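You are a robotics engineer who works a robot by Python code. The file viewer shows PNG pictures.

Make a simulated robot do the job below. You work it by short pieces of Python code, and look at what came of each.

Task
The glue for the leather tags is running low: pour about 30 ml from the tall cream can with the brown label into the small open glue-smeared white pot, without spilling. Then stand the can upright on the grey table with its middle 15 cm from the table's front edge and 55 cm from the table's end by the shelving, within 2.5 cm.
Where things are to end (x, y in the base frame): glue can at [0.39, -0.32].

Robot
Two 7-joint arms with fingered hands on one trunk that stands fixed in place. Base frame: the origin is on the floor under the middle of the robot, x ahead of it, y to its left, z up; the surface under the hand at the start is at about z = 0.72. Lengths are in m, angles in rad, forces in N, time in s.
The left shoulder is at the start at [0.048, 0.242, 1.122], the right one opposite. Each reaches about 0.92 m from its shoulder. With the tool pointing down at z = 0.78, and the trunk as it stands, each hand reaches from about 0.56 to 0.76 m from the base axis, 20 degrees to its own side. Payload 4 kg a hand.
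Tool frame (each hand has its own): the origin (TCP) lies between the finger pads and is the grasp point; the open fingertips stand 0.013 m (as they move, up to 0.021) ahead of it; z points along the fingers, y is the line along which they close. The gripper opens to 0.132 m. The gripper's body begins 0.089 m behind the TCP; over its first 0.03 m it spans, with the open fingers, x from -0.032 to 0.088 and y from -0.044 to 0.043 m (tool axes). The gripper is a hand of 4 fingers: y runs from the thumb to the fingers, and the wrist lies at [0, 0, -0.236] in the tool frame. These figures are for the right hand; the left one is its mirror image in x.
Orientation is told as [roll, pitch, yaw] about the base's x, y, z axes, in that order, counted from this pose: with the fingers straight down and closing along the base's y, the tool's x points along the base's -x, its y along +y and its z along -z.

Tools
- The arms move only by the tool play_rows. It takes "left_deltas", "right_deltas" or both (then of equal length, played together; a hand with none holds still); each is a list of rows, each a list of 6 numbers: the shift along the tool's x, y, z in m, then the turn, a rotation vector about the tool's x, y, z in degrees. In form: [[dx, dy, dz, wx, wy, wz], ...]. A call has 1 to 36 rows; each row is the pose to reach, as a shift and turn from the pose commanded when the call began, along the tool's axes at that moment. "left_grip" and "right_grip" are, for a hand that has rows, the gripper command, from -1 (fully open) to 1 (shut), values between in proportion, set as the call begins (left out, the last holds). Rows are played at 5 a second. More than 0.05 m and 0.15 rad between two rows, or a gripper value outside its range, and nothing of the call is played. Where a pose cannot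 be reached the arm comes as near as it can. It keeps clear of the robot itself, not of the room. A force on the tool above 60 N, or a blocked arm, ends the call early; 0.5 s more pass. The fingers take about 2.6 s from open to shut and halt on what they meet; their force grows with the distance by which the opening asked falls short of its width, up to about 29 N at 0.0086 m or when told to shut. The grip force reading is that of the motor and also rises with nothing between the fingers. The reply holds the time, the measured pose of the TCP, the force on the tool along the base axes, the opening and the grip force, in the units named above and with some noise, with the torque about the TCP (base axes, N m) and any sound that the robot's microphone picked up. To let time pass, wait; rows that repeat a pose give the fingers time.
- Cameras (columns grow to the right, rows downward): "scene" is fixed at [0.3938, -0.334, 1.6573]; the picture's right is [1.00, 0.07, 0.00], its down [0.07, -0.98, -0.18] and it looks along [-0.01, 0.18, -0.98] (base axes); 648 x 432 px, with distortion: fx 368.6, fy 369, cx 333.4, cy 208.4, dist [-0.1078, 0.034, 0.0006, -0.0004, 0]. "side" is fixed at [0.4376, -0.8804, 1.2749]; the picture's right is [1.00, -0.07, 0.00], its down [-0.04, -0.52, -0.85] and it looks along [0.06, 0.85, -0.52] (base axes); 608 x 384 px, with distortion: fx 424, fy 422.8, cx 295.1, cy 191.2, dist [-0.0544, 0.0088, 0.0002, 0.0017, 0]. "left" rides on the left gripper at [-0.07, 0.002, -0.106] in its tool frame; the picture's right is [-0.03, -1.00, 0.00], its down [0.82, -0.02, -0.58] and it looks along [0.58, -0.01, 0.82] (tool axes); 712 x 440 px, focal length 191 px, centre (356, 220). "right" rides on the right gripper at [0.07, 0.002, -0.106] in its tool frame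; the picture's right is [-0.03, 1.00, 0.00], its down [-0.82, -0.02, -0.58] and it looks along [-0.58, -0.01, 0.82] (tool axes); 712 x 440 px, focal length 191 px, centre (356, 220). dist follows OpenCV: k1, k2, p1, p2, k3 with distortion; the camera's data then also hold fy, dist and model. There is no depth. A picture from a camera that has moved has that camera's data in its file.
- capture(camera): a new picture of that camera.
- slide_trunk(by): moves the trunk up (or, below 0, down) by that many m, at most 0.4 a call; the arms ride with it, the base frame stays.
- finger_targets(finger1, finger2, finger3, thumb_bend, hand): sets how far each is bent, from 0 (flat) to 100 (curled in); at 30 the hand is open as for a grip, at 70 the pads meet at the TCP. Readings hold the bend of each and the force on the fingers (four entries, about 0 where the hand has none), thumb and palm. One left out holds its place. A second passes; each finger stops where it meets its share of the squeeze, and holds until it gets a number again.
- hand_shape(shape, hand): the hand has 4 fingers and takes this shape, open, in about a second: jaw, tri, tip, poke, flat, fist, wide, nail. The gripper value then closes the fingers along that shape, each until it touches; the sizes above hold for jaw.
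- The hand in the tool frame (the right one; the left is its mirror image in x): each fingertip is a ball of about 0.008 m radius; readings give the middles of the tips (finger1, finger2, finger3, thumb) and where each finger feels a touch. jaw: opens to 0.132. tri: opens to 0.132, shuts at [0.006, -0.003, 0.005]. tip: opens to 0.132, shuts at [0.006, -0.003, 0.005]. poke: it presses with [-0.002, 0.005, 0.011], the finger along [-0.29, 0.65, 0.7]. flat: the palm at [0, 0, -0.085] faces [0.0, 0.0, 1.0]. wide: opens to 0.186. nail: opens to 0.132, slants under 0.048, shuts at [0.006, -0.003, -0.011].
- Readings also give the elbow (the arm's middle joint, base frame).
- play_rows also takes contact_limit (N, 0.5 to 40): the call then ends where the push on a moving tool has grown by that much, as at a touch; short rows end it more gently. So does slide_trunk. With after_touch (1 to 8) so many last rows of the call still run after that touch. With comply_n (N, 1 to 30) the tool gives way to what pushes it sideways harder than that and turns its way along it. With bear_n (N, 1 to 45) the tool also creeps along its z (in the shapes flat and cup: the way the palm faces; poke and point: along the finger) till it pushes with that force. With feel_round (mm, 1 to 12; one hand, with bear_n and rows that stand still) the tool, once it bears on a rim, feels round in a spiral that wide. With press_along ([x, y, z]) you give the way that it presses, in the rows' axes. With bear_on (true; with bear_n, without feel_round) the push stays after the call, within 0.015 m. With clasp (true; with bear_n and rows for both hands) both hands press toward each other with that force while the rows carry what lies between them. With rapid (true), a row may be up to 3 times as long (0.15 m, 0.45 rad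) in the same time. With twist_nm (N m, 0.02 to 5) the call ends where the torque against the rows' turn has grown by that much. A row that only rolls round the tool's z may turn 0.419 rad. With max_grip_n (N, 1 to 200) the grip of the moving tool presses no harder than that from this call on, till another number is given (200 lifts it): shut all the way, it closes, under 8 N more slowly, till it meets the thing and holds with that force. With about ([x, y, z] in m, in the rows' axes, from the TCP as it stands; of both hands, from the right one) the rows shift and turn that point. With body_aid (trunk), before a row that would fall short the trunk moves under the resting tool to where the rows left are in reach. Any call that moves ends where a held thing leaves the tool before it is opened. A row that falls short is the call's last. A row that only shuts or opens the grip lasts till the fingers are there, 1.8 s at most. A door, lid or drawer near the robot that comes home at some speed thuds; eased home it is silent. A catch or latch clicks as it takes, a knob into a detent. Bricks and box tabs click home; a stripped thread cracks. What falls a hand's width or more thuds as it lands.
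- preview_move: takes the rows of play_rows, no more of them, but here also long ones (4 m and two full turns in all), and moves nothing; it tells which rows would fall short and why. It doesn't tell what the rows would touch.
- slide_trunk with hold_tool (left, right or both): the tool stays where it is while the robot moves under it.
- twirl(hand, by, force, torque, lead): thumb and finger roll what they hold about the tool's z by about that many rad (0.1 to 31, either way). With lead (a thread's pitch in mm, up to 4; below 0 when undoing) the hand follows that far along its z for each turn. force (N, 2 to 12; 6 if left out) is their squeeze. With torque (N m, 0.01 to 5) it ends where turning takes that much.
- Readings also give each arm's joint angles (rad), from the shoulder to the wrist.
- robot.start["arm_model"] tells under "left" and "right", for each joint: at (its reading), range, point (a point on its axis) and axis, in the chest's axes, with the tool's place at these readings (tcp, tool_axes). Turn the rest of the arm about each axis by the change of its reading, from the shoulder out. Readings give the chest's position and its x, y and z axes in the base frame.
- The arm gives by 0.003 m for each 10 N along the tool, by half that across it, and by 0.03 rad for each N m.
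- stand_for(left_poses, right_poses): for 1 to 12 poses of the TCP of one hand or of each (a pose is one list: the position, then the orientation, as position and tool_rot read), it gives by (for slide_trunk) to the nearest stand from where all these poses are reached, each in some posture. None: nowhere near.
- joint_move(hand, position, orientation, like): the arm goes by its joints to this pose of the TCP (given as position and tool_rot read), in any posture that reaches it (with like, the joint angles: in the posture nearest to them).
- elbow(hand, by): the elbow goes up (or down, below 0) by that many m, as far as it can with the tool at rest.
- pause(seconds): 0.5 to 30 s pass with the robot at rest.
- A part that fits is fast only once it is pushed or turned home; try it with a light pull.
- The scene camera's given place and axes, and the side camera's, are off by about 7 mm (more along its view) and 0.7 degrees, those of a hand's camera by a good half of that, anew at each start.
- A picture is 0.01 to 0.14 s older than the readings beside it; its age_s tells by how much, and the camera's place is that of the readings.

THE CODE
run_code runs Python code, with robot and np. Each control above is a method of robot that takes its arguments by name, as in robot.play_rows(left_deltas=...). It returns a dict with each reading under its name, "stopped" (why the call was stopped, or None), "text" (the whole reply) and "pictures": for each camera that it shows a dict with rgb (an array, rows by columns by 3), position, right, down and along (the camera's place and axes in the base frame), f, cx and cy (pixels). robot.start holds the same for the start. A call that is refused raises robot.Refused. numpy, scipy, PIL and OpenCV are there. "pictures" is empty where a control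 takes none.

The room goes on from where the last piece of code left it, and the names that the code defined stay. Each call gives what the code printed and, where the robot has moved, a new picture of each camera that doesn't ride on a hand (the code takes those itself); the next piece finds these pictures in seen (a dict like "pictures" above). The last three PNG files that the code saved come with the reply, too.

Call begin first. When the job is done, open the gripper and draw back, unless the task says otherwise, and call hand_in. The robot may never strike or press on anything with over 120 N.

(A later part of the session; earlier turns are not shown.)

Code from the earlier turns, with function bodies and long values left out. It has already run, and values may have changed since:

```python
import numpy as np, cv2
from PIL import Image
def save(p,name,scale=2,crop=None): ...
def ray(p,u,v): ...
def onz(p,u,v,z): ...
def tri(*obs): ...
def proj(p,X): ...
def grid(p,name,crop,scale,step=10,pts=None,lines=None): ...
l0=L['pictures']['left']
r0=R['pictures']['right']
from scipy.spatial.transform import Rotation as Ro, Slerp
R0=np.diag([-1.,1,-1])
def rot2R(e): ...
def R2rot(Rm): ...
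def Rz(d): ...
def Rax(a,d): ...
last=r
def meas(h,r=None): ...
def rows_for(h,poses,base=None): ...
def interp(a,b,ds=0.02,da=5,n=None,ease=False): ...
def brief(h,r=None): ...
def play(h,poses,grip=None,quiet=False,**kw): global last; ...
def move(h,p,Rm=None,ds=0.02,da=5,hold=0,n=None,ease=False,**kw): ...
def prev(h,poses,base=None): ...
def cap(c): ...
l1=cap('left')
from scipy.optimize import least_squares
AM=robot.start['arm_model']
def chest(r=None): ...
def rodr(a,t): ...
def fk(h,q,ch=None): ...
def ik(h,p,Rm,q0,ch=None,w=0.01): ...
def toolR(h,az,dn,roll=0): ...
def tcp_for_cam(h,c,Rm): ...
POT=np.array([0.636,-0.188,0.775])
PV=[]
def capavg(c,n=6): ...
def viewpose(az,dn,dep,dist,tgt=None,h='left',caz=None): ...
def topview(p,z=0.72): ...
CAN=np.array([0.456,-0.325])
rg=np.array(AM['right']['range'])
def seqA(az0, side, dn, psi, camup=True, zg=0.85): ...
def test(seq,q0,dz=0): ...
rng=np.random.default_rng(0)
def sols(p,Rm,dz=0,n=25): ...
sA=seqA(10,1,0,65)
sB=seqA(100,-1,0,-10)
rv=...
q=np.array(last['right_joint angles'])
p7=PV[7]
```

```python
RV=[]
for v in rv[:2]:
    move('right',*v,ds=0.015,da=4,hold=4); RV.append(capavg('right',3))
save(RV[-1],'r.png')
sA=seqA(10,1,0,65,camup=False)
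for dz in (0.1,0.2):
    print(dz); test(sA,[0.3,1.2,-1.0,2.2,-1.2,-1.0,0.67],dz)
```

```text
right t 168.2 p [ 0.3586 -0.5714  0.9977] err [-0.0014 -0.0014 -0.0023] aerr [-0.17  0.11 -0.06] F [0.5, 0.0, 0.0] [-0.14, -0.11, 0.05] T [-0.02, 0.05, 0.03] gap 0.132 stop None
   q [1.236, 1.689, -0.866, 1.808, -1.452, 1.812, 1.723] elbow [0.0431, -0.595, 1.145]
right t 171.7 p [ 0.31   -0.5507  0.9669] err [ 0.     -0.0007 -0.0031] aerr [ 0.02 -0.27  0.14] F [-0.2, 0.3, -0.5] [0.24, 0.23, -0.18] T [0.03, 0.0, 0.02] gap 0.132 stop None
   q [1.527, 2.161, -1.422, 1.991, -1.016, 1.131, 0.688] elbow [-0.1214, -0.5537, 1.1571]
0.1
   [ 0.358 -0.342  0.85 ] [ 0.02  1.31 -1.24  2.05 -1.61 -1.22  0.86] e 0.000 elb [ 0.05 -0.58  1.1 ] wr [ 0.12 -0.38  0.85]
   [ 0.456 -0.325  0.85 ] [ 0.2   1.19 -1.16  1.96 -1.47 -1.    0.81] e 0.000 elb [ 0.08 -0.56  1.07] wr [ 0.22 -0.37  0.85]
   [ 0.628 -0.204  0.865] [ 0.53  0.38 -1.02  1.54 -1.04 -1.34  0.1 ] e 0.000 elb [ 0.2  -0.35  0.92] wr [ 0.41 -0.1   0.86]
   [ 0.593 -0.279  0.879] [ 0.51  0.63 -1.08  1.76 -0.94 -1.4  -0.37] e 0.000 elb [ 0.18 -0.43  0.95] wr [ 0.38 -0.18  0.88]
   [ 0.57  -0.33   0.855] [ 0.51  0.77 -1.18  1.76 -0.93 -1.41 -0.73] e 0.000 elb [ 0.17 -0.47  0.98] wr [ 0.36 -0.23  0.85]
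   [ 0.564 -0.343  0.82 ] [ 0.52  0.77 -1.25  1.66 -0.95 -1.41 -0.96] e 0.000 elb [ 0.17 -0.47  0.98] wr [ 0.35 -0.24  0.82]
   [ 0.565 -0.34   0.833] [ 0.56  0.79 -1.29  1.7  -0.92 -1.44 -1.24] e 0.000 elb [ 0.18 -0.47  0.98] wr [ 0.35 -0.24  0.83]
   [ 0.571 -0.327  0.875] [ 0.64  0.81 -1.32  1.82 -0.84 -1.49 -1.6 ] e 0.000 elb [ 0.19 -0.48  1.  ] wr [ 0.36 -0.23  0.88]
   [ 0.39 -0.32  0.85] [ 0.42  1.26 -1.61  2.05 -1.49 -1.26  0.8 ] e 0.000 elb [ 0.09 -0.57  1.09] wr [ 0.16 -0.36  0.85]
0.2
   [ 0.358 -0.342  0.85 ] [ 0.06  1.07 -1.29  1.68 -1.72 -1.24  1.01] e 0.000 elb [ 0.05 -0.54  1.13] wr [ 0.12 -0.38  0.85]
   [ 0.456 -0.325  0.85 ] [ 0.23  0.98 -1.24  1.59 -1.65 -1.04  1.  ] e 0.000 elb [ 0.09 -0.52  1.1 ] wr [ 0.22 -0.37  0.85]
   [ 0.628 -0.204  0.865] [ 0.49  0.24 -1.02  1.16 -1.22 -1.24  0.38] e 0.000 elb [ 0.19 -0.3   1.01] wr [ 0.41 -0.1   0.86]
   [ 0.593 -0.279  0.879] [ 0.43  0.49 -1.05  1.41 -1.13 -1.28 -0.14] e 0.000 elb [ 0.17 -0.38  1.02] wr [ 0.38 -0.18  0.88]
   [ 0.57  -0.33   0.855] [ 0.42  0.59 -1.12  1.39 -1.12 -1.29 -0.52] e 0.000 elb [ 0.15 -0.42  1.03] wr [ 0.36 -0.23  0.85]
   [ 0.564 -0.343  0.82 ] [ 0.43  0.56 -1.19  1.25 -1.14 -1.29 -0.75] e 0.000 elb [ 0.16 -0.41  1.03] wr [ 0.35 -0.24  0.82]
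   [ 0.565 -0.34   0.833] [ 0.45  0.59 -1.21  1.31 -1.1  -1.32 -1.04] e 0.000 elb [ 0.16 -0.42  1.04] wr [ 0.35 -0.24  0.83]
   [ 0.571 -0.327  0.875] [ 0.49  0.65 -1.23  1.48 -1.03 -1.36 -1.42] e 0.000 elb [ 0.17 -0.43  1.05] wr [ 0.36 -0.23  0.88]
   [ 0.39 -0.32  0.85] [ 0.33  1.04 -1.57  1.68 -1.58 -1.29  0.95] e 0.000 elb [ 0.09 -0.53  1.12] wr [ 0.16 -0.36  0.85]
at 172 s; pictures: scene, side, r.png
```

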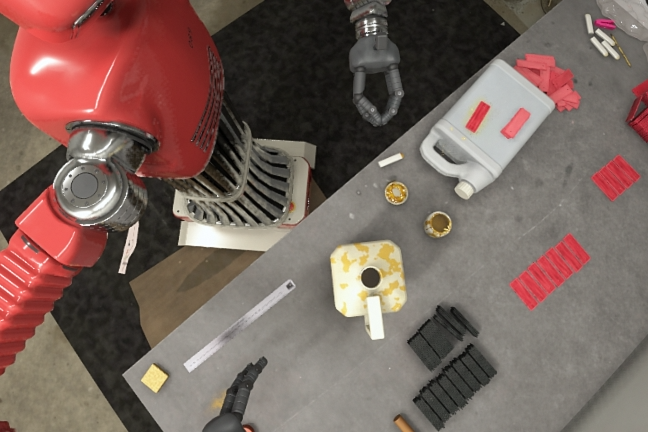

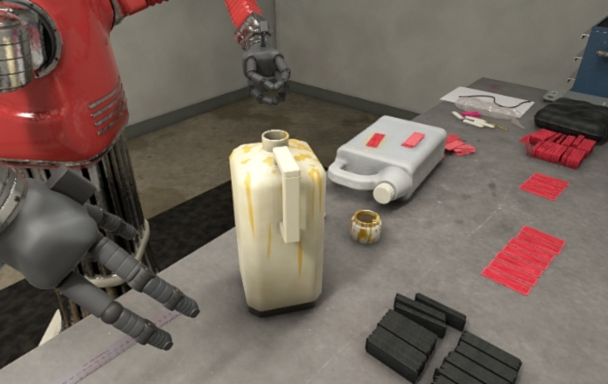

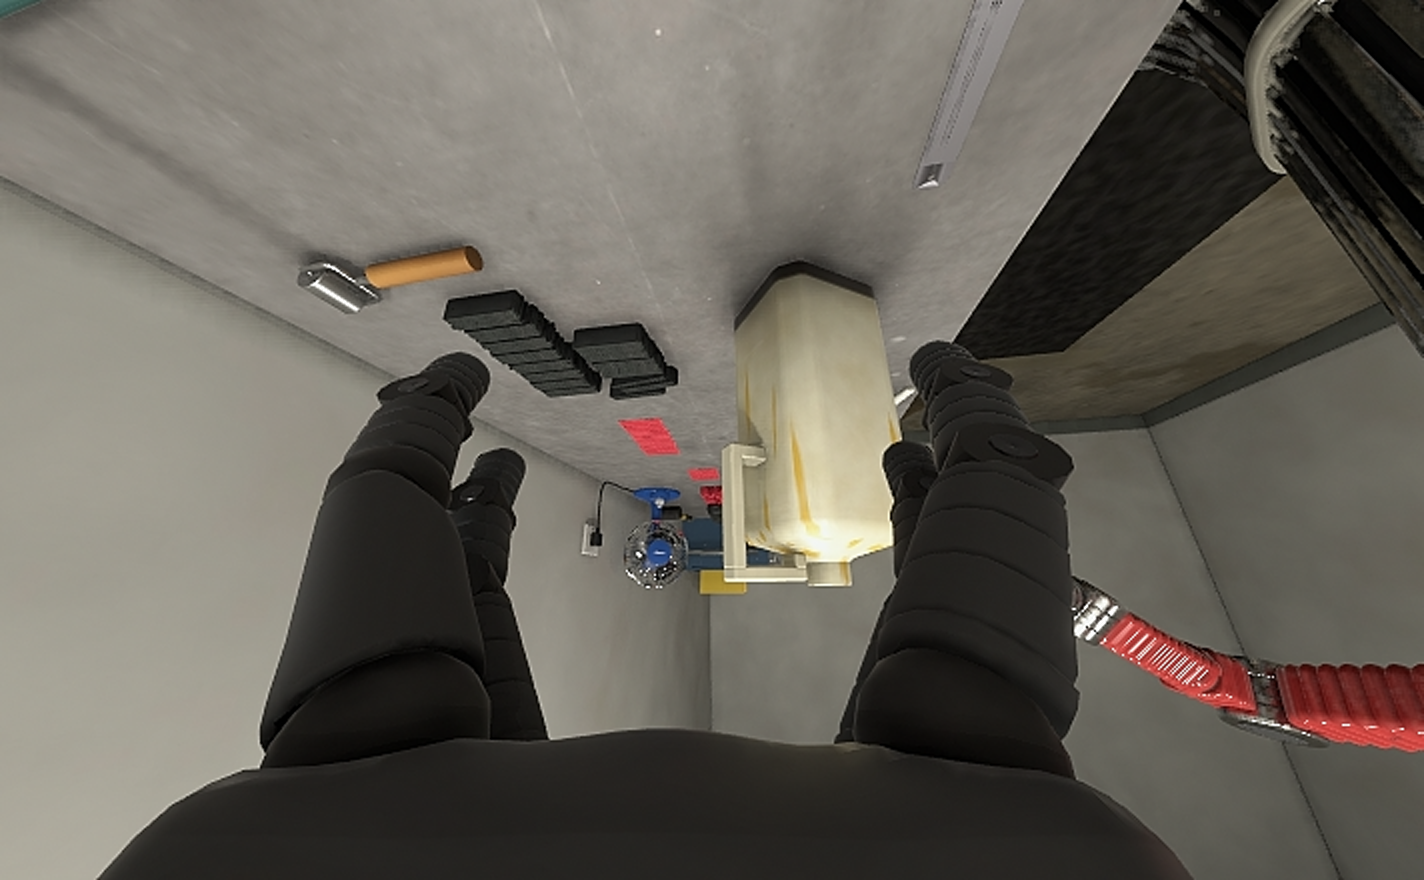

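```python
sc2,sd2=capavg('scene',5),capavg('side',5)
imgs=[('scene',sc2),('side',sd2),('left',l0),('left',l1)]+[('left',p) for p in PV]+[('right',r0)]+[('right',p) for p in RV]
X0,Y1,RES=0.0,0.2,0.001
gx,gy=np.meshgrid(X0+np.arange(1100)*RES,Y1-np.arange(1100)*RES)
def topview(p,z=0.72):
    P=np.stack([gx.ravel(),gy.ravel(),np.full(gx.size,z)],1)
    q=proj(p,P);dd=P-p['position'];ok=(dd@p['along'])>0.4*np.linalg.norm(dd,axis=1)
    q[~ok]=-10
    q=q.reshape(*gx.shape,2).astype(np.float32)
    return cv2.remap(p['rgb'],q[...,0],q[...,1],cv2.INTER_CUBIC)
TV=[topview(p) for _,p in imgs]
G=[];M=[]
for t in TV:
    g=cv2.cvtColor(t,cv2.COLOR_RGB2GRAY).astype(np.float32)
    G.append(cv2.GaussianBlur(g,(0,0),1.6)-cv2.GaussianBlur(g,(0,0),8))
    tf=t.astype(int);red=(tf[...,0]>170)&(tf[...,1]<110)
    m=(((g>75)&(g<200)&(np.abs(tf[...,0]-tf[...,2])<30))|red).astype(np.uint8)
    M.append(cv2.erode(m,np.ones((45,45),np.uint8)))
matches=[];H=20;SR=22
for i in range(len(imgs)):
    pts=cv2.goodFeaturesToTrack(G[i],80,0.003,22,mask=M[i],blockSize=9)
    if pts is None: continue
    for x,y in pts[:,0].astype(int):
        if min(x,y)<H+SR or max(x,y)>1099-H-SR: continue
        T=G[i][y-H:y+H+1,x-H:x+H+1]
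        for j in range(len(imgs)):
            if j<=i or not M[j][y,x]: continue
            c=cv2.matchTemplate(G[j][y-H-SR:y+H+SR+1,x-H-SR:x+H+SR+1],T,cv2.TM_CCOEFF_NORMED)
            _,mx,_,(a,b)=cv2.minMaxLoc(c)
            if mx>0.72 and 0<a<2*SR and 0<b<2*SR:
                da=(c[b,a-1]-c[b,a+1])/(2*(c[b,a-1]-2*mx+c[b,a+1]));db=(c[b-1,a]-c[b+1,a])/(2*(c[b-1,a]-2*mx+c[b+1,a]))
                P1=[X0+x*RES,Y1-y*RES,.72];P2=[X0+(x+a+da-SR)*RES,Y1-(y+b+db-SR)*RES,.72]
                matches.append((i,j,ray(imgs[i][1],*proj(imgs[i][1],P1)[0])[1],ray(imgs[j][1],*proj(imgs[j][1],P2)[0])[1],P1))
print(len(matches))
cnt=np.zeros((len(imgs),)*2,int)
for m in matches: cnt[m[0],m[1]]+=1
print(cnt)
names=['scene','side','left','right']
def camframe(p): return np.c_[p['right'],p['down'],p['along']]
def corr(p,x):
    C=camframe(p);C2=C@Ro.from_rotvec(x[3:]).as_matrix()
    q=dict(p);q['position']=np.array(p['position'])+C@x[:3];q['right'],q['down'],q['along']=C2.T;return q
I=np.array([m[0] for m in matches]);J=np.array([m[1] for m in matches]);D1=np.array([m[2] for m in matches]);D2=np.array([m[3] for m in matches])
def res(x,prior=True):
    O=[];Rr=[]
    for n,p in imgs:
        k=names.index(n);q=corr(p,x[6*k:6*k+6]);O.append(q['position']);Rr.append(camframe(q)@np.linalg.inv(camframe(p)))
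    O=np.array(O);Rr=np.array(Rr)
    def hit(K,D):
        d=np.einsum('nij,nj->ni',Rr[K],D);return O[K]+d*((x[24]-O[K][:,2])/d[:,2])[:,None]
    e=(hit(I,D1)-hit(J,D2))[:,:2].ravel()/0.001
    if not prior: return e
    sg=np.r_[[.005]*3,[.008]*3,[.005]*3,[.008]*3,[.003]*3,[.005]*3,[.003]*3,[.005]*3]
    return np.r_[e,x[:24]/sg,(x[24]-.72)/.004]
x0=np.r_[np.zeros(24),.72]
s=least_squares(res,x0,loss='cauchy',f_scale=2.0,x_scale=0.001);s=least_squares(res,s.x,loss='cauchy',f_scale=1.0,x_scale=0.001)
print(s.x[:24].reshape(4,6),s.x[24]);print(np.median(abs(res(x0,False))),np.median(abs(res(s.x,False))))
CX=s.x
```

```text
2161
[[ 0 39  2  4 16 23 10  6  5  4 27 40 20 18 16]
 [ 0  0  1  6 31 32 17  7  7 12 34 39 16 12 20]
 [ 0  0  0 39 29 25 16 18 18 22 36 10 15 15 18]
 [ 0  0  0  0 22 21 25 21 14 20 25  6 21 24 21]
 [ 0  0  0  0  0 67 30 17 21 31 39 35  3  3  9]
 [ 0  0  0  0  0  0 36 18 20 29 39 38  6  4 13]
 [ 0  0  0  0  0  0  0 30 27 37 29 17 10  9 14]
 [ 0  0  0  0  0  0  0  0 35 26 20  6  8  7  9]
 [ 0  0  0  0  0  0  0  0  0 40 27 11  4  7  8]
 [ 0  0  0  0  0  0  0  0  0  0 43 22  8  7 15]
 [ 0  0  0  0  0  0  0  0  0  0  0 53 18 13 19]
 [ 0  0  0  0  0  0  0  0  0  0  0  0 24 22 22]
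 [ 0  0  0  0  0  0  0  0  0  0  0  0  0 47 23]
 [ 0  0  0  0  0  0  0  0  0  0  0  0  0  0 41]
 [ 0  0  0  0  0  0  0  0  0  0  0  0  0  0  0]]
[[-0.0001 -0.0104  0.0263 -0.0054  0.0015  0.0018]
 [ 0.0052  0.0026  0.0063 -0.0032  0.0041  0.0075]
 [ 0.0001 -0.0003 -0.0055 -0.0022  0.0024  0.0027]
 [ 0.0064  0.0002  0.0026  0.0078 -0.0028 -0.0019]] 0.7208072062679505
2.5098055857799006 0.7895107806759061
at 172 s; pictures: none, as the robot has not moved
```

```python
def C(n,p): k=names.index(n); return corr(p,CX[6*k:6*k+6])
def capc(n,k=1): return C(n,capavg(n,k))
PVc=[C('left',p) for p in PV];scc,sdc=C('scene',sc2),C('side',sd2);l1c=C('left',l1);r0c=C('right',r0);RVc=[C('right',p) for p in RV];l0c=C('left',l0)
ZT=CX[24]
# rim (crest) points read from the enlarged pictures
rim={3:[(317.5,124),(321,139),(330,147.5),(343,151.3),(355,148.5),(365,138),(369,122),(366,109),(322,104)],
     4:[(315,110),(319,124),(330,132.5),(345,136.5),(358,132),(368,122),(371,108),(367,96),(321,90)],
     5:[(319,93),(322,107),(332,114),(345,116.5),(357,113),(366,105),(369,94),(365,83),(324,81)],
     6:[(332.5,117),(335,124),(342,129),(350,130.3),(360,127.5),(365.5,120),(364,112),(358,106)]}
def f(x):
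    return np.array([np.linalg.norm(onz(PVc[i],u,v,x[2])[:2]-x[:2])-x[3] for i in rim for u,v in rim[i]])*1000
s=least_squares(f,[.636,-.188,.775,.022]);print(s.x,np.std(s.fun))
POT=s.x[:3].copy();RP=s.x[3]
print('scene',onz(scc,440,222.5,POT[2]),'side',onz(sdc,366.3,217,POT[2]),onz(l1c,388.5,85.5,POT[2]))
print('neck',tri((scc,370.3,277.5),(r0c,1235/2,543/2),(l0c,1362/2,450/2),(l1c,1095/2,649/2),(PVc[7],796/2,62/2),(sdc,275.5,135)))
print('handle',tri((scc,371.5,339.3),(sdc,283,171.5)),tri((scc,383.8,338),(sdc,299,169)),tri((scc,379,295.5),(sdc,287,145.5)))
print('handle low',onz(sdc,285,243,.9),onz(sdc,285,243,.92))
def circ(c,r,ax=(0,0,1),n=40):
    ax=np.array(ax,float);a=np.cross(ax,[0.3,0.5,0.1]);a/=np.linalg.norm(a);b=np.cross(ax,a)
    t=np.linspace(0,2*np.pi,n+1)[:,None];return np.array(c)+r*(np.cos(t)*a+np.sin(t)*b)
def octo(w,c,z): return np.array([[w,w-c,z],[w-c,w,z],[-w+c,w,z],[-w,w-c,z],[-w,-w+c,z],[-w+c,-w,z],[w-c,-w,z],[w,-w+c,z],[w,w-c,z]])
def canlines(P,Rm,w=0.0625,c=0.016,hs=0.25,H=0.30,rn=0.019):
    ls=[octo(w,c,0.015),octo(w,c,hs),circ([0,0,H],rn)]
    ls+=[np.array([a,b]) for a,b in zip(ls[0][:8],ls[1][:8])]
    return [P+l@Rm.T for l in ls]
ls=canlines(np.array([0.456,-0.325,ZT]),Rz(10))
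def tile(items,name):
    ims=[]
    for p,crop,scale,lines in items:
        grid(p,'/tmp/t.png',crop,scale,10,lines=lines);ims.append(np.array(Image.open('/tmp/t.png')))
    h=max(i.shape[0] for i in ims)
    Image.fromarray(np.hstack([np.pad(i,((0,h-i.shape[0]),(0,0),(0,0))) for i in ims])).save(name)
tile([(PVc[7],(340,10,450,200),5,ls),(RVc[1],(350,120,460,305),5,ls),(sdc,(220,120,335,325),5,ls)],'a.png')
tile([(scc,(320,225,420,345),7,ls),(r0c,(400,100,700,300),3,ls)],'b.png')
```

```text
[ 0.6399 -0.1815  0.7689  0.0236] 0.8300759345442518
scene [ 0.6397 -0.1802  0.7689] side [ 0.6393 -0.182   0.7689] [ 0.6408 -0.1797  0.7689]
neck (array([ 0.4554, -0.3203,  1.019 ]), [0.001467863280948161, 0.0010200980474634651, 0.0019816772400933604, 0.0018251631663730914, 0.002287755700767769, 0.001314040834938221])
handle (array([ 0.4619, -0.4187,  1.0147]), [0.00018879572220823236, 0.00018879572220821083]) (array([ 0.4818, -0.4153,  1.0155]), [3.381919096137921e-05, 3.381919096117333e-05]) (array([ 0.4707, -0.3477,  1.016 ]), [0.00021813220770117568, 0.000218132207701317])
handle low [ 0.4624 -0.4163  0.9   ] [ 0.4613 -0.4412  0.92  ]
at 172 s; pictures: a.png, t.png, b.png
```

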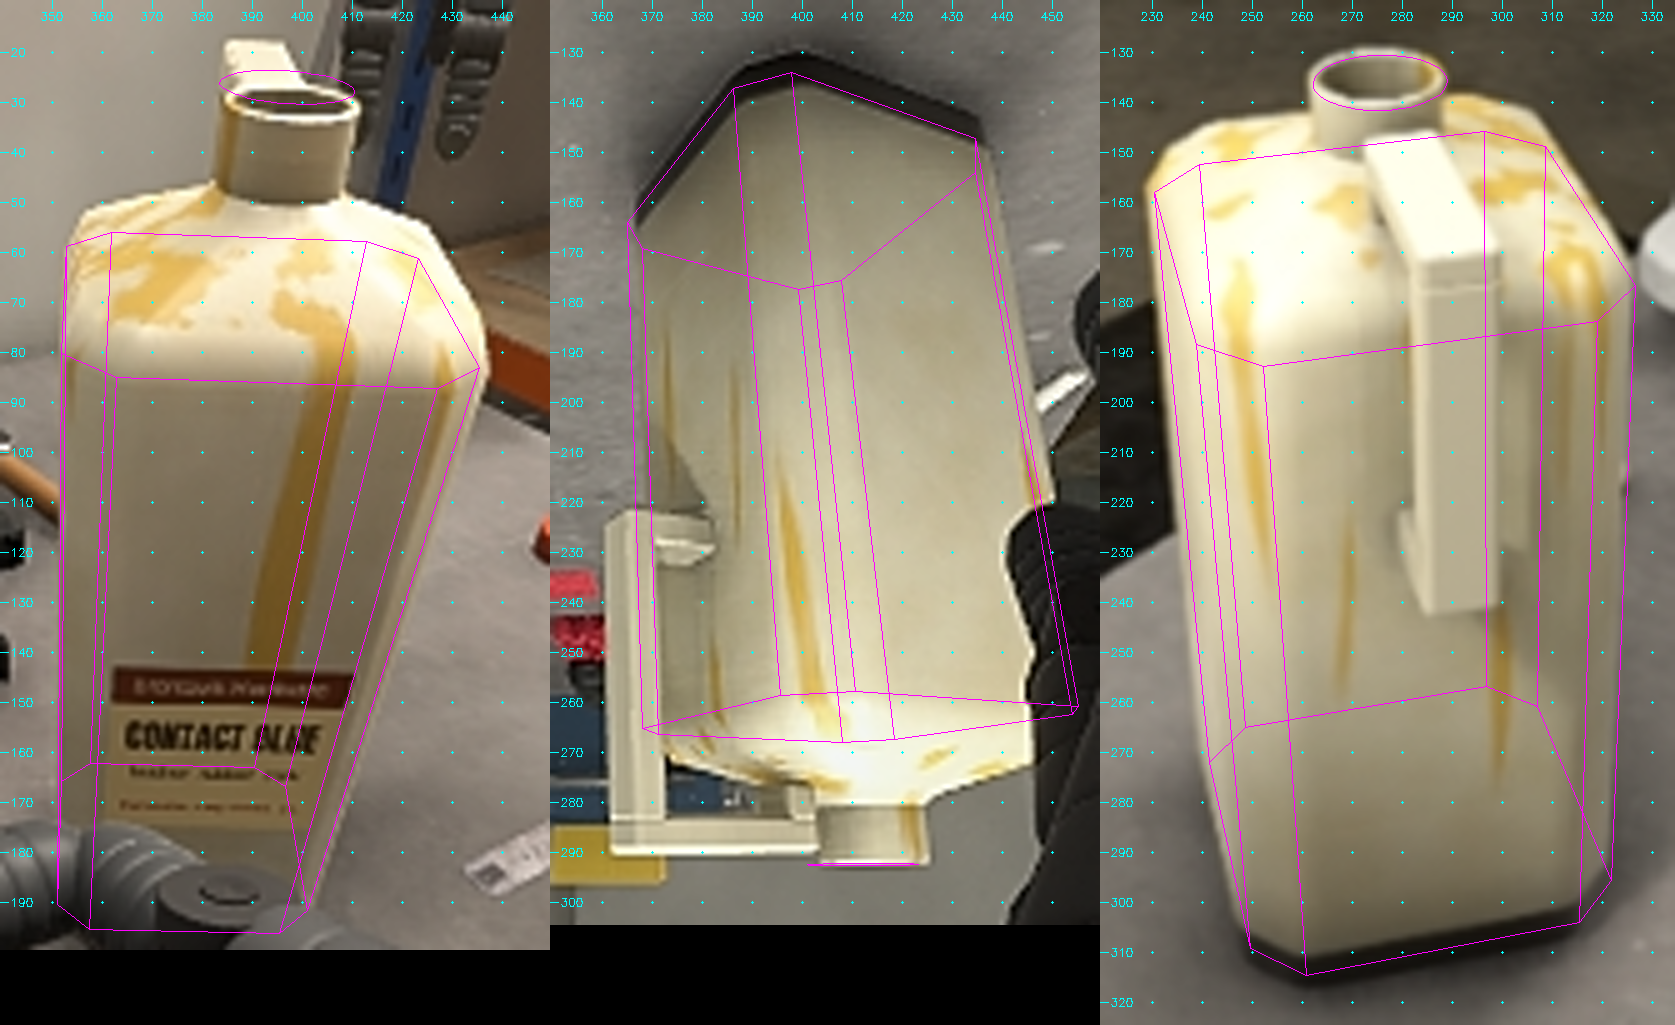

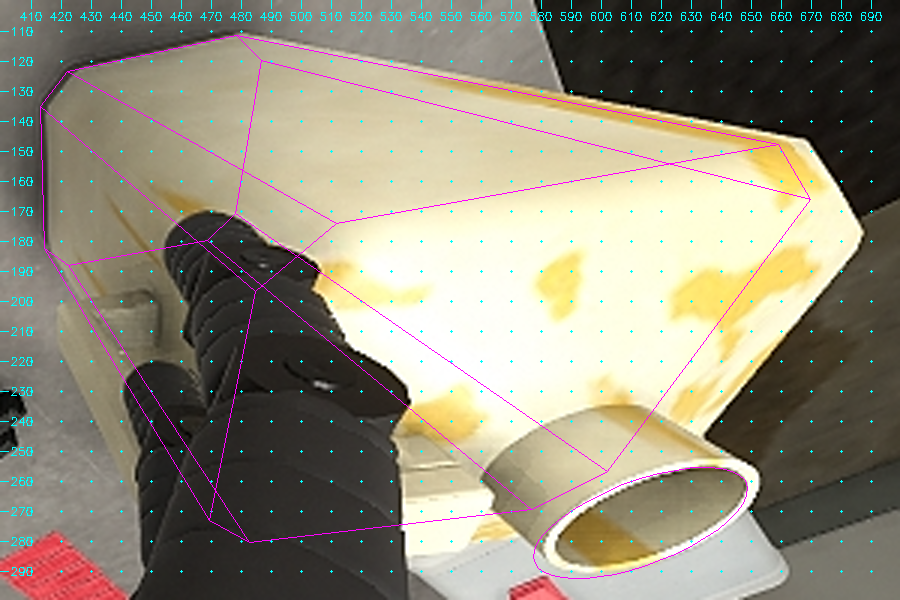

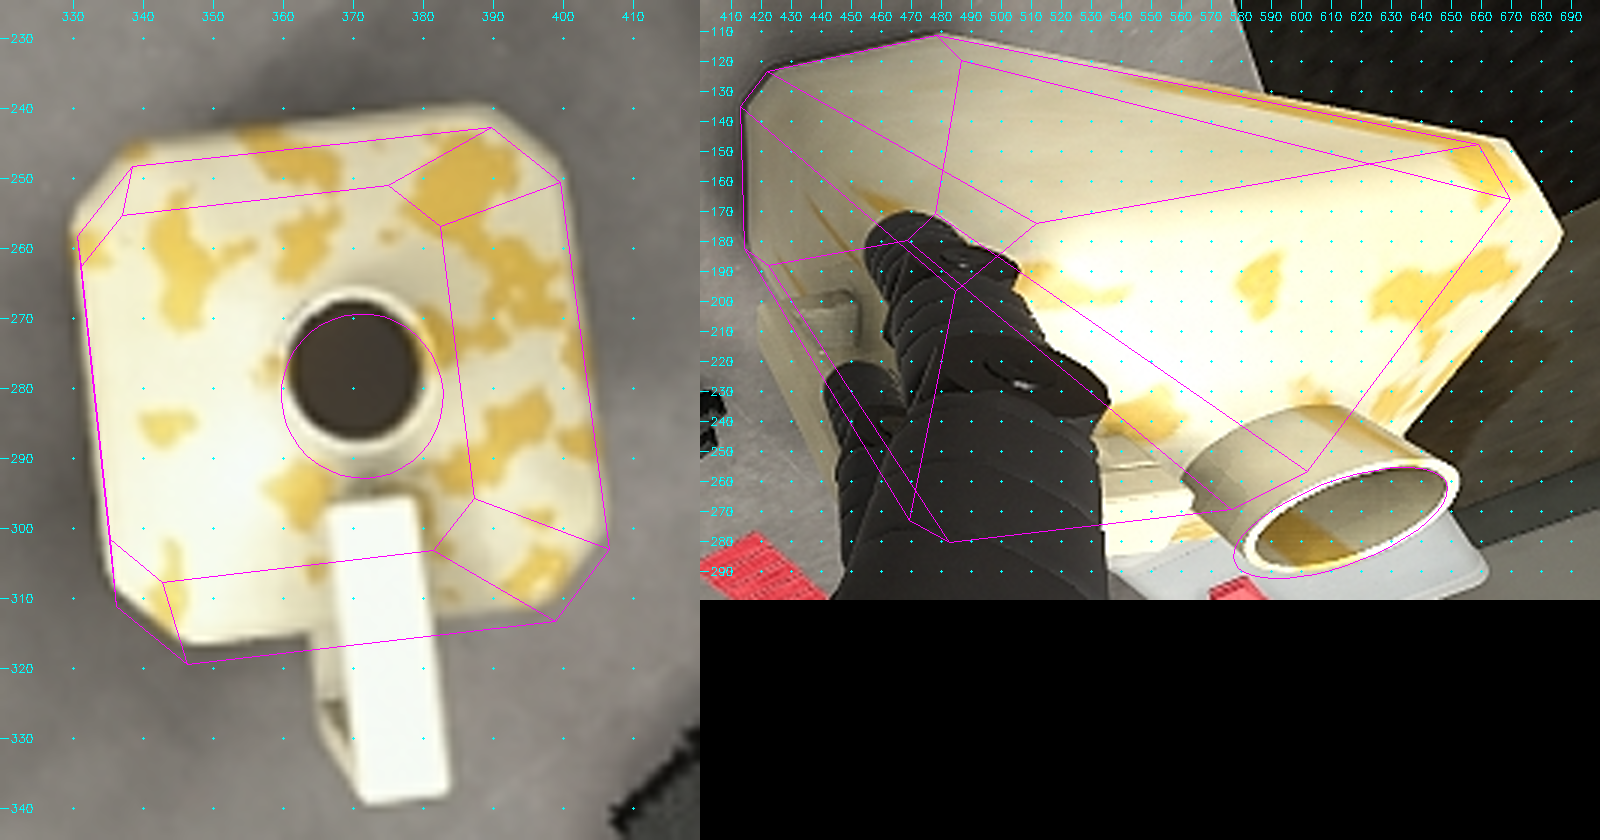

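```python
CAN=np.array([0.4554,-0.3203]);POT[:2]=[0.640,-0.181]
def enh(p,lo=45,hi=130):
    q=dict(p);q['rgb']=np.clip((p['rgb'].astype(float)-lo)/(hi-lo)*255,0,255).astype(np.uint8);return q
items=[]
for i in (3,4,5,6):
    u,v=proj(PVc[i],POT)[0].astype(int)
    items.append((enh(PVc[i]),(u-36,v-36,u+36,v+60),6,None))
tile(items,'a.png')
lev={3:[(343,105),(355,108),(363,115)],4:[(345,100),(332,102.5),(358,103.5),(366,110)],5:[(345,96),(333,98),(357,98),(365,102)],6:[(350,121.3),(341,122.5),(358,122.5)]}
def f(x): return np.array([np.linalg.norm(onz(PVc[i],u,v,x[0])[:2]-POT[:2])-x[1] for i in lev for u,v in lev[i]])*1000
s=least_squares(f,[.74,.026]);print(s.x,s.fun)
items=[]
for i in (3,4,5,6):
    u,v=proj(PVc[i],POT)[0].astype(int)
    items.append((PVc[i],(u-36,v-36,u+36,v+60),6,[circ(POT,RP),circ(np.r_[POT[:2],s.x[0]],s.x[1]),circ(np.r_[POT[:2],0.759],0.030),circ(np.r_[POT[:2],0.724],0.030)]))
tile(items,'b.png')
```

```text
[0.7383 0.0267] [-0.0818 -0.504  -0.9598 -0.4459 -0.1819  0.1175  0.8059 -1.911  -1.5343
  0.0901  2.6704 -0.0439  1.099   0.8796]
at 172 s; pictures: a.png, t.png, b.png
```

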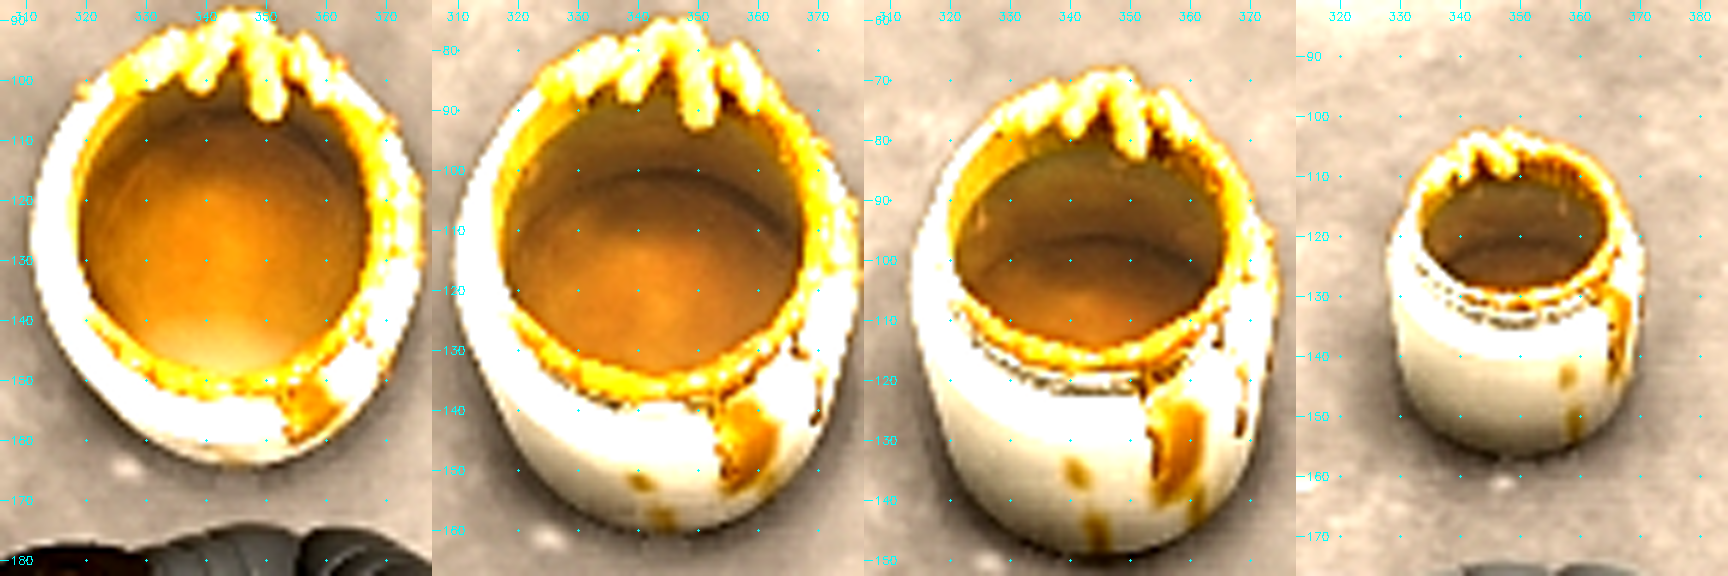

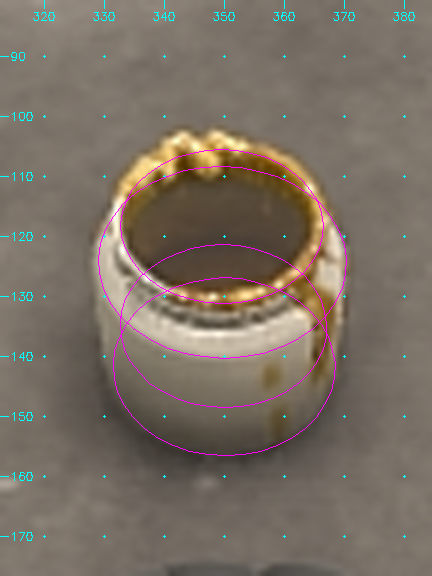

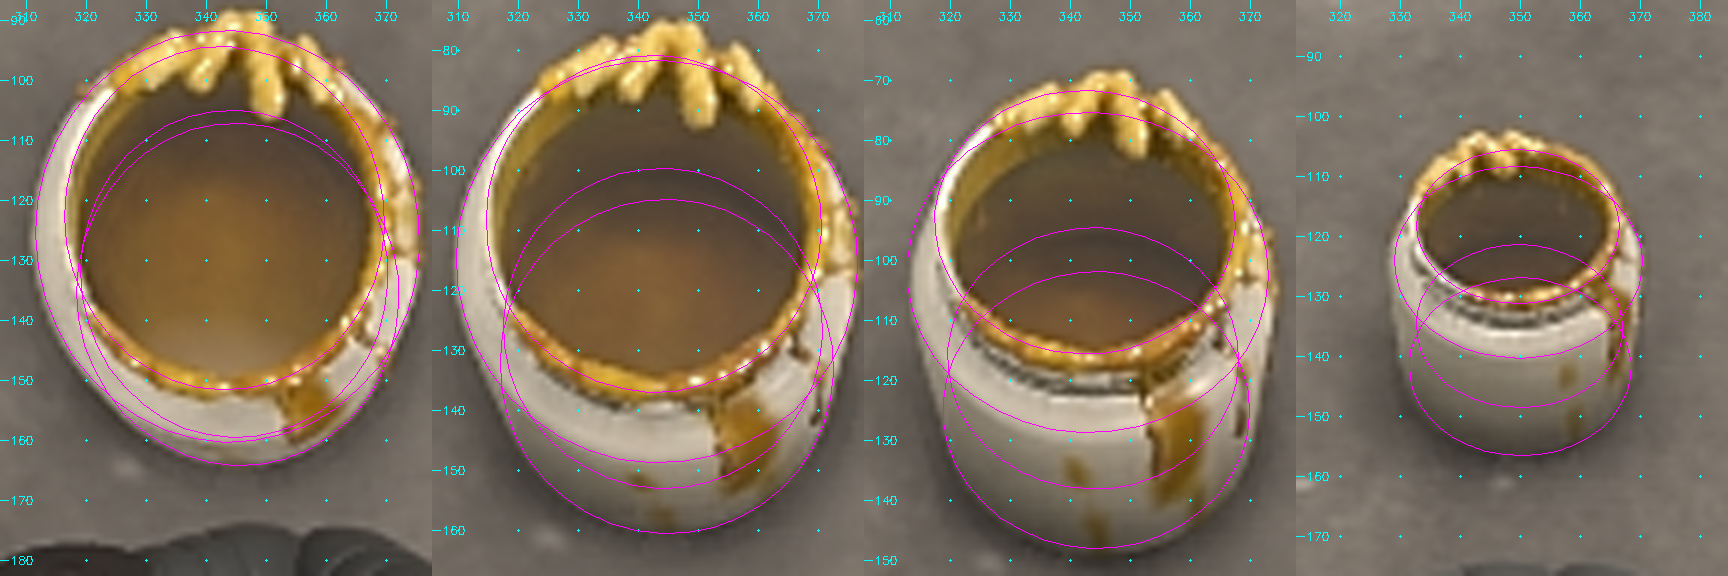

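```python
last=robot.slide_trunk(by=0.15);print(last['stopped'],last['chest position'],last['chest axes'])
cmd={h:meas(h) for h in('left','right')};print(cmd['left'][0],cmd['right'][0])
last=robot.hand_shape(shape='wide',hand='right');print(last['right_fingertips'],last['right_bend'],last['right_finger_gap'])
Rg=toolR('right',10,0,180);zd=Rg[:,2];ZG=0.848
G0=np.r_[CAN,ZG]
path=[(np.array([0.29,-0.44,0.95]),toolR('right',20,20,180)),(G0-0.13*zd+[0,0,0.03],Rg),(G0-0.11*zd,Rg),(G0,Rg)]
prev('right',path)
test(path,last['right_joint angles'])
```

```text
None [0.0085, 0.0096, 1.2779] [[0.9996, -0.0002, -0.0281], [0.0, 1.0, -0.0072], [0.0281, 0.0072, 0.9996]]
[ 0.4607 -0.0226  1.1299] [ 0.3103 -0.5506  1.1175]
[[0.018, 0.1024, -0.0124], [-0.0176, 0.1025, -0.0117], [-0.0185, -0.1027, -0.012], [0.018, -0.0997, -0.0139]] [2.0, 2.0, 2.0, 0.0] 0.1855
every row is in reach
right fingertips at the last pose, as now bent (base frame): [[0.423, -0.222, 0.829], [0.423, -0.222, 0.865], [0.459, -0.423, 0.865], [0.456, -0.422, 0.829]]
   [ 0.29 -0.44  0.95] [ 1.97  2.52 -2.46  2.17 -0.8   0.42 -0.  ] e 0.000 elb [-0.22 -0.46  1.15] wr [ 0.08 -0.52  1.03]
   [ 0.327 -0.343  0.878] [ 2.09  2.55 -2.55  2.22 -1.01  0.44  0.17] e 0.605 elb [-0.21 -0.45  1.12] wr [ 0.1  -0.49  1.02]
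   [ 0.347 -0.339  0.848] [ 2.17  2.55 -2.55  2.16 -1.15  0.53  0.31] e 0.719 elb [-0.2  -0.45  1.1 ] wr [ 0.12 -0.5   1.02]
   [ 0.455 -0.32   0.848] [ 2.46  2.55 -2.55  2.11 -1.45  0.71  0.65] e 0.930 elb [-0.14 -0.45  1.04] wr [ 0.19 -0.51  1.04]
at 175 s; pictures: scene, side
```

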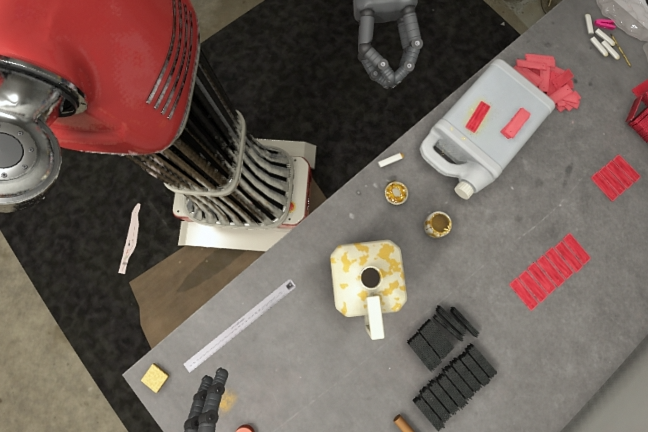

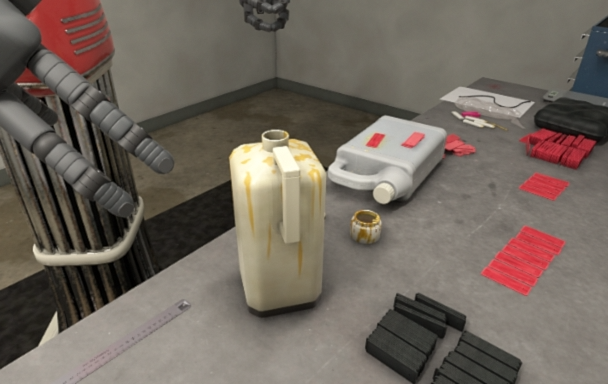

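```python
move('right',[0.28,-0.50,1.03],toolR('right',20,25,180),ds=0.02,da=4,hold=1)
move('right',[0.28,-0.42,0.94],Rg,ds=0.015,da=3,hold=4)
print(last['text'])
RV.append(capavg('right',2));save(RV[-1],'r.png')
```

```text
right t 177.3 p [ 0.2774 -0.5015  1.0293] err [-0.0026 -0.0015 -0.0007] aerr [-0.09  0.18  0.06] F [-0.9, 0.3, 0.2] None T [-0.01, 0.02, 0.0] gap 0.1848 stop None
   q [1.58, 2.377, -2.058, 2.161, -0.438, 0.468, -0.056] elbow [-0.2083, -0.5094, 1.2638]
right t 184.3 p [ 0.2772 -0.4206  0.9399] err [-0.0028 -0.0006 -0.0001] aerr [-0.09  0.32  0.31] F [0.3, 0.8, 0.0] [-0.31, -0.12, 0.02] T [-0.03, -0.02, 0.02] gap 0.1848 stop None
   q [0.08, 1.56, -1.571, 2.047, 1.436, 1.436, -2.039] elbow [0.0292, -0.5946, 1.2388]
time: 184.3
left_position: [0.4611, -0.0223, 1.1295]
left_tool_rot: [-0.007, -1.224, -1.391]
left_ft_force: [0.1, -0.1, 0.8]
left_mean force: [-0.03, -0.05, -0.3]
left_ft_torque: [0.01, -0.02, -0.01]
left_finger_gap: 0.0
left_gripper_force: 29.0
left_shape: jaw
left_bend: [71.0, 71.0, 72.0, 70.0]
left_finger forces: [0.0, 0.1, 0.1, 0.1, 0.0, 0.0]
left_fingertips: [[-0.0177, 0.0046, 0.005], [0.018, 0.0046, 0.005], [0.0179, -0.0038, 0.0049], [-0.018, -0.0042, 0.0031]]
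left_joint angles: [2.007, 0.682, -2.267, 2.061, -2.224, -0.216, -0.887]
left_elbow: [0.3015, 0.4468, 1.3657]
right_position: [0.2772, -0.4206, 0.9399]
right_tool_rot: [-0.108, -1.565, 0.288]
right_ft_force: [0.3, 0.8, 0.0]
right_mean force: [-0.31, -0.12, 0.02]
right_ft_torque: [-0.03, -0.02, 0.02]
right_finger_gap: 0.1848
right_gripper_force: 0.1
right_shape: wide
right_bend: [2.0, 2.0, 2.0, 0.0]
right_finger forces: [0.1, 0.0, 0.1, 0.1, 0.1, 0.0]
right_fingertips: [[0.019, 0.102, -0.0133], [-0.0179, 0.1026, -0.0138], [-0.0174, -0.1021, -0.0126], [0.018, -0.0997, -0.0139]]
right_joint angles: [0.08, 1.56, -1.571, 2.047, 1.436, 1.436, -2.039]
right_elbow: [0.0292, -0.5946, 1.2388]
right joints allow a turn about the tool's z of: [5.061, -0.873]
trunk travel left (down, up): [-0.5, 0.255]
chest position: [0.0083, 0.0088, 1.2764]
chest axes: [[0.9996, -0.0003, -0.0288], [0.0, 1.0, -0.0074], [0.0288, 0.0074, 0.9996]]
at 184 s; pictures: scene, side, r.png
```

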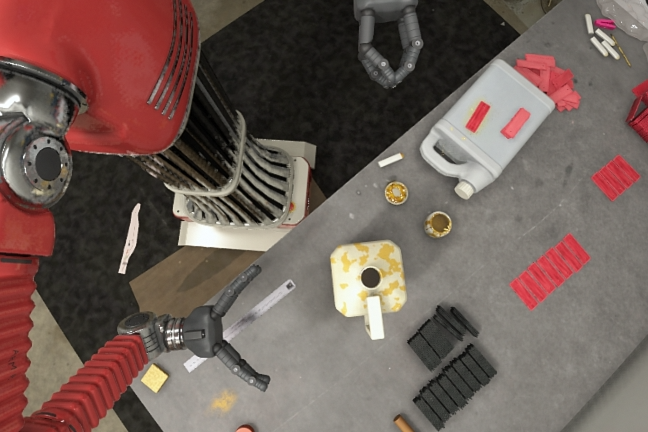

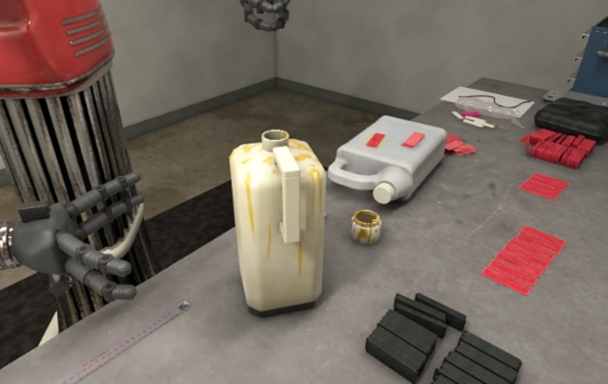

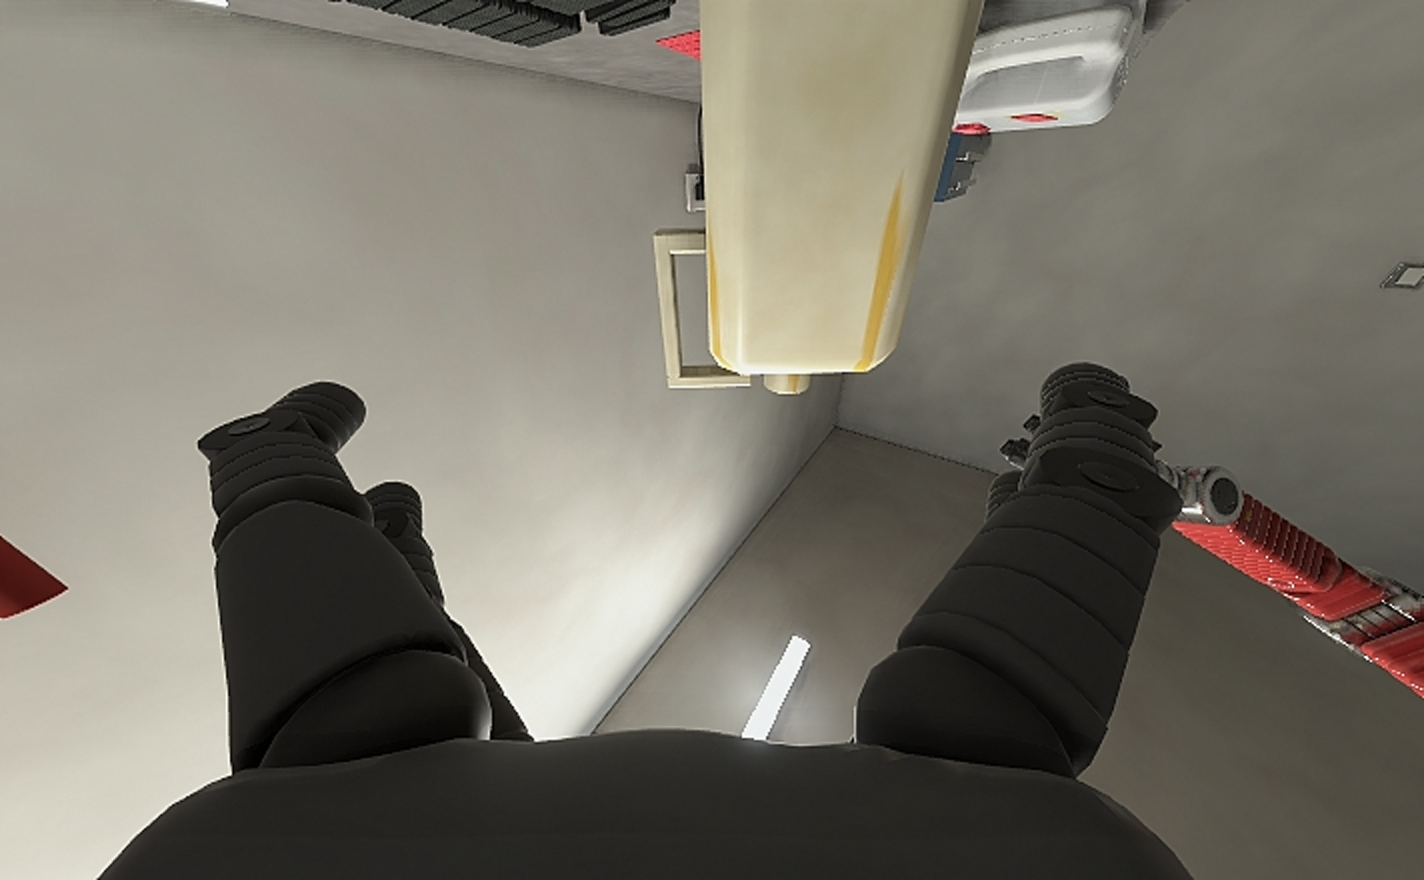

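```python
p=cmd['right'][0]
play('right',[(p,Rg@Rz(a)) for a in np.arange(1,25)*7.5])
Rg=toolR('right',10,0,0)
print(np.round(cmd['right'][1]-Rg,3).max())
move('right',G0-0.15*zd+[0,0,0.02],Rg,ds=0.012,hold=3)
RV.append(capavg('right',2))
move('right',G0-0.10*zd,Rg,ds=0.01,hold=4)
print(last['text'])
RV.append(capavg('right',2))
ls=canlines(np.r_[CAN,ZT],Rz(10),c=0.017,hs=0.253,H=0.299)
grid(C('right',RV[-1]),'r.png',(0,0,712,440),2,0,lines=ls)
```

```text
right t 189.5 p [ 0.2775 -0.421   0.9409] err [-0.0025 -0.001   0.0009] aerr [0.11 0.43 0.22] F [0.0, 0.0, 1.0] None T [0.01, -0.02, -0.02] gap 0.1848 stop None
   q [0.019, 1.56, -1.51, 2.051, 1.436, 1.436, 1.105] elbow [0.0292, -0.5946, 1.2388]
0.0
right t 192.0 p [ 0.3042 -0.3477  0.867 ] err [-0.0035 -0.0014 -0.001 ] aerr [-0.13  0.31  0.29] F [0.9, -0.5, 0.1] [0.02, 0.4, -0.3] T [-0.01, 0.0, -0.02] gap 0.1848 stop None
   q [0.113, 1.269, -1.545, 1.925, 1.491, 1.367, 0.937] elbow [0.0388, -0.5706, 1.1381]
right t 194.1 p [ 0.3547 -0.3382  0.849 ] err [-0.0022 -0.0005  0.001 ] aerr [-0.17  0.47  0.23] F [0.3, -0.2, 0.2] [0.25, 0.08, -0.08] T [0.01, -0.03, 0.03] gap 0.1848 stop None
   q [0.178, 1.187, -1.491, 1.834, 1.538, 1.262, 0.951] elbow [0.0547, -0.5606, 1.1134]
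time: 194.1
left_position: [0.4612, -0.0223, 1.1295]
left_tool_rot: [-0.007, -1.224, -1.391]
left_ft_force: [0.0, 0.1, -0.5]
left_mean force: [0.04, -0.32, -0.2]
left_ft_torque: [0.01, 0.02, 0.02]
left_finger_gap: 0.0
left_gripper_force: 29.4
left_shape: jaw
left_bend: [71.0, 71.0, 72.0, 70.0]
left_finger forces: [0.0, 0.0, 0.1, 0.0, 0.0, 0.1]
left_fingertips: [[-0.0177, 0.0046, 0.005], [0.018, 0.0046, 0.005], [0.0179, -0.0038, 0.0049], [-0.018, -0.0042, 0.0031]]
left_joint angles: [2.002, 0.684, -2.265, 2.059, -2.224, -0.216, -0.89]
left_elbow: [0.3015, 0.4468, 1.3657]
right_position: [0.3547, -0.3382, 0.849]
right_tool_rot: [0.175, 1.562, -2.788]
right_ft_force: [0.3, -0.2, 0.2]
right_mean force: [0.25, 0.08, -0.08]
right_ft_torque: [0.01, -0.03, 0.03]
right_finger_gap: 0.1848
right_gripper_force: 0.0
right_shape: wide
right_bend: [2.0, 2.0, 2.0, 0.0]
right_finger forces: [0.1, 0.0, 0.0, 0.0, 0.1, 0.0]
right_fingertips: [[0.019, 0.102, -0.0133], [-0.0179, 0.1026, -0.0138], [-0.0174, -0.1021, -0.0126], [0.018, -0.0997, -0.0139]]
right_joint angles: [0.178, 1.187, -1.491, 1.834, 1.538, 1.262, 0.951]
right_elbow: [0.0547, -0.5606, 1.1134]
right joints allow a turn about the tool's z of: [2.094, -3.84]
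trunk travel left (down, up): [-0.5, 0.255]
chest position: [0.0074, 0.0092, 1.2769]
chest axes: [[0.9996, -0.0002, -0.0284], [0.0, 1.0, -0.0074], [0.0284, 0.0073, 0.9996]]
at 194 s; pictures: scene, side, r.png
```

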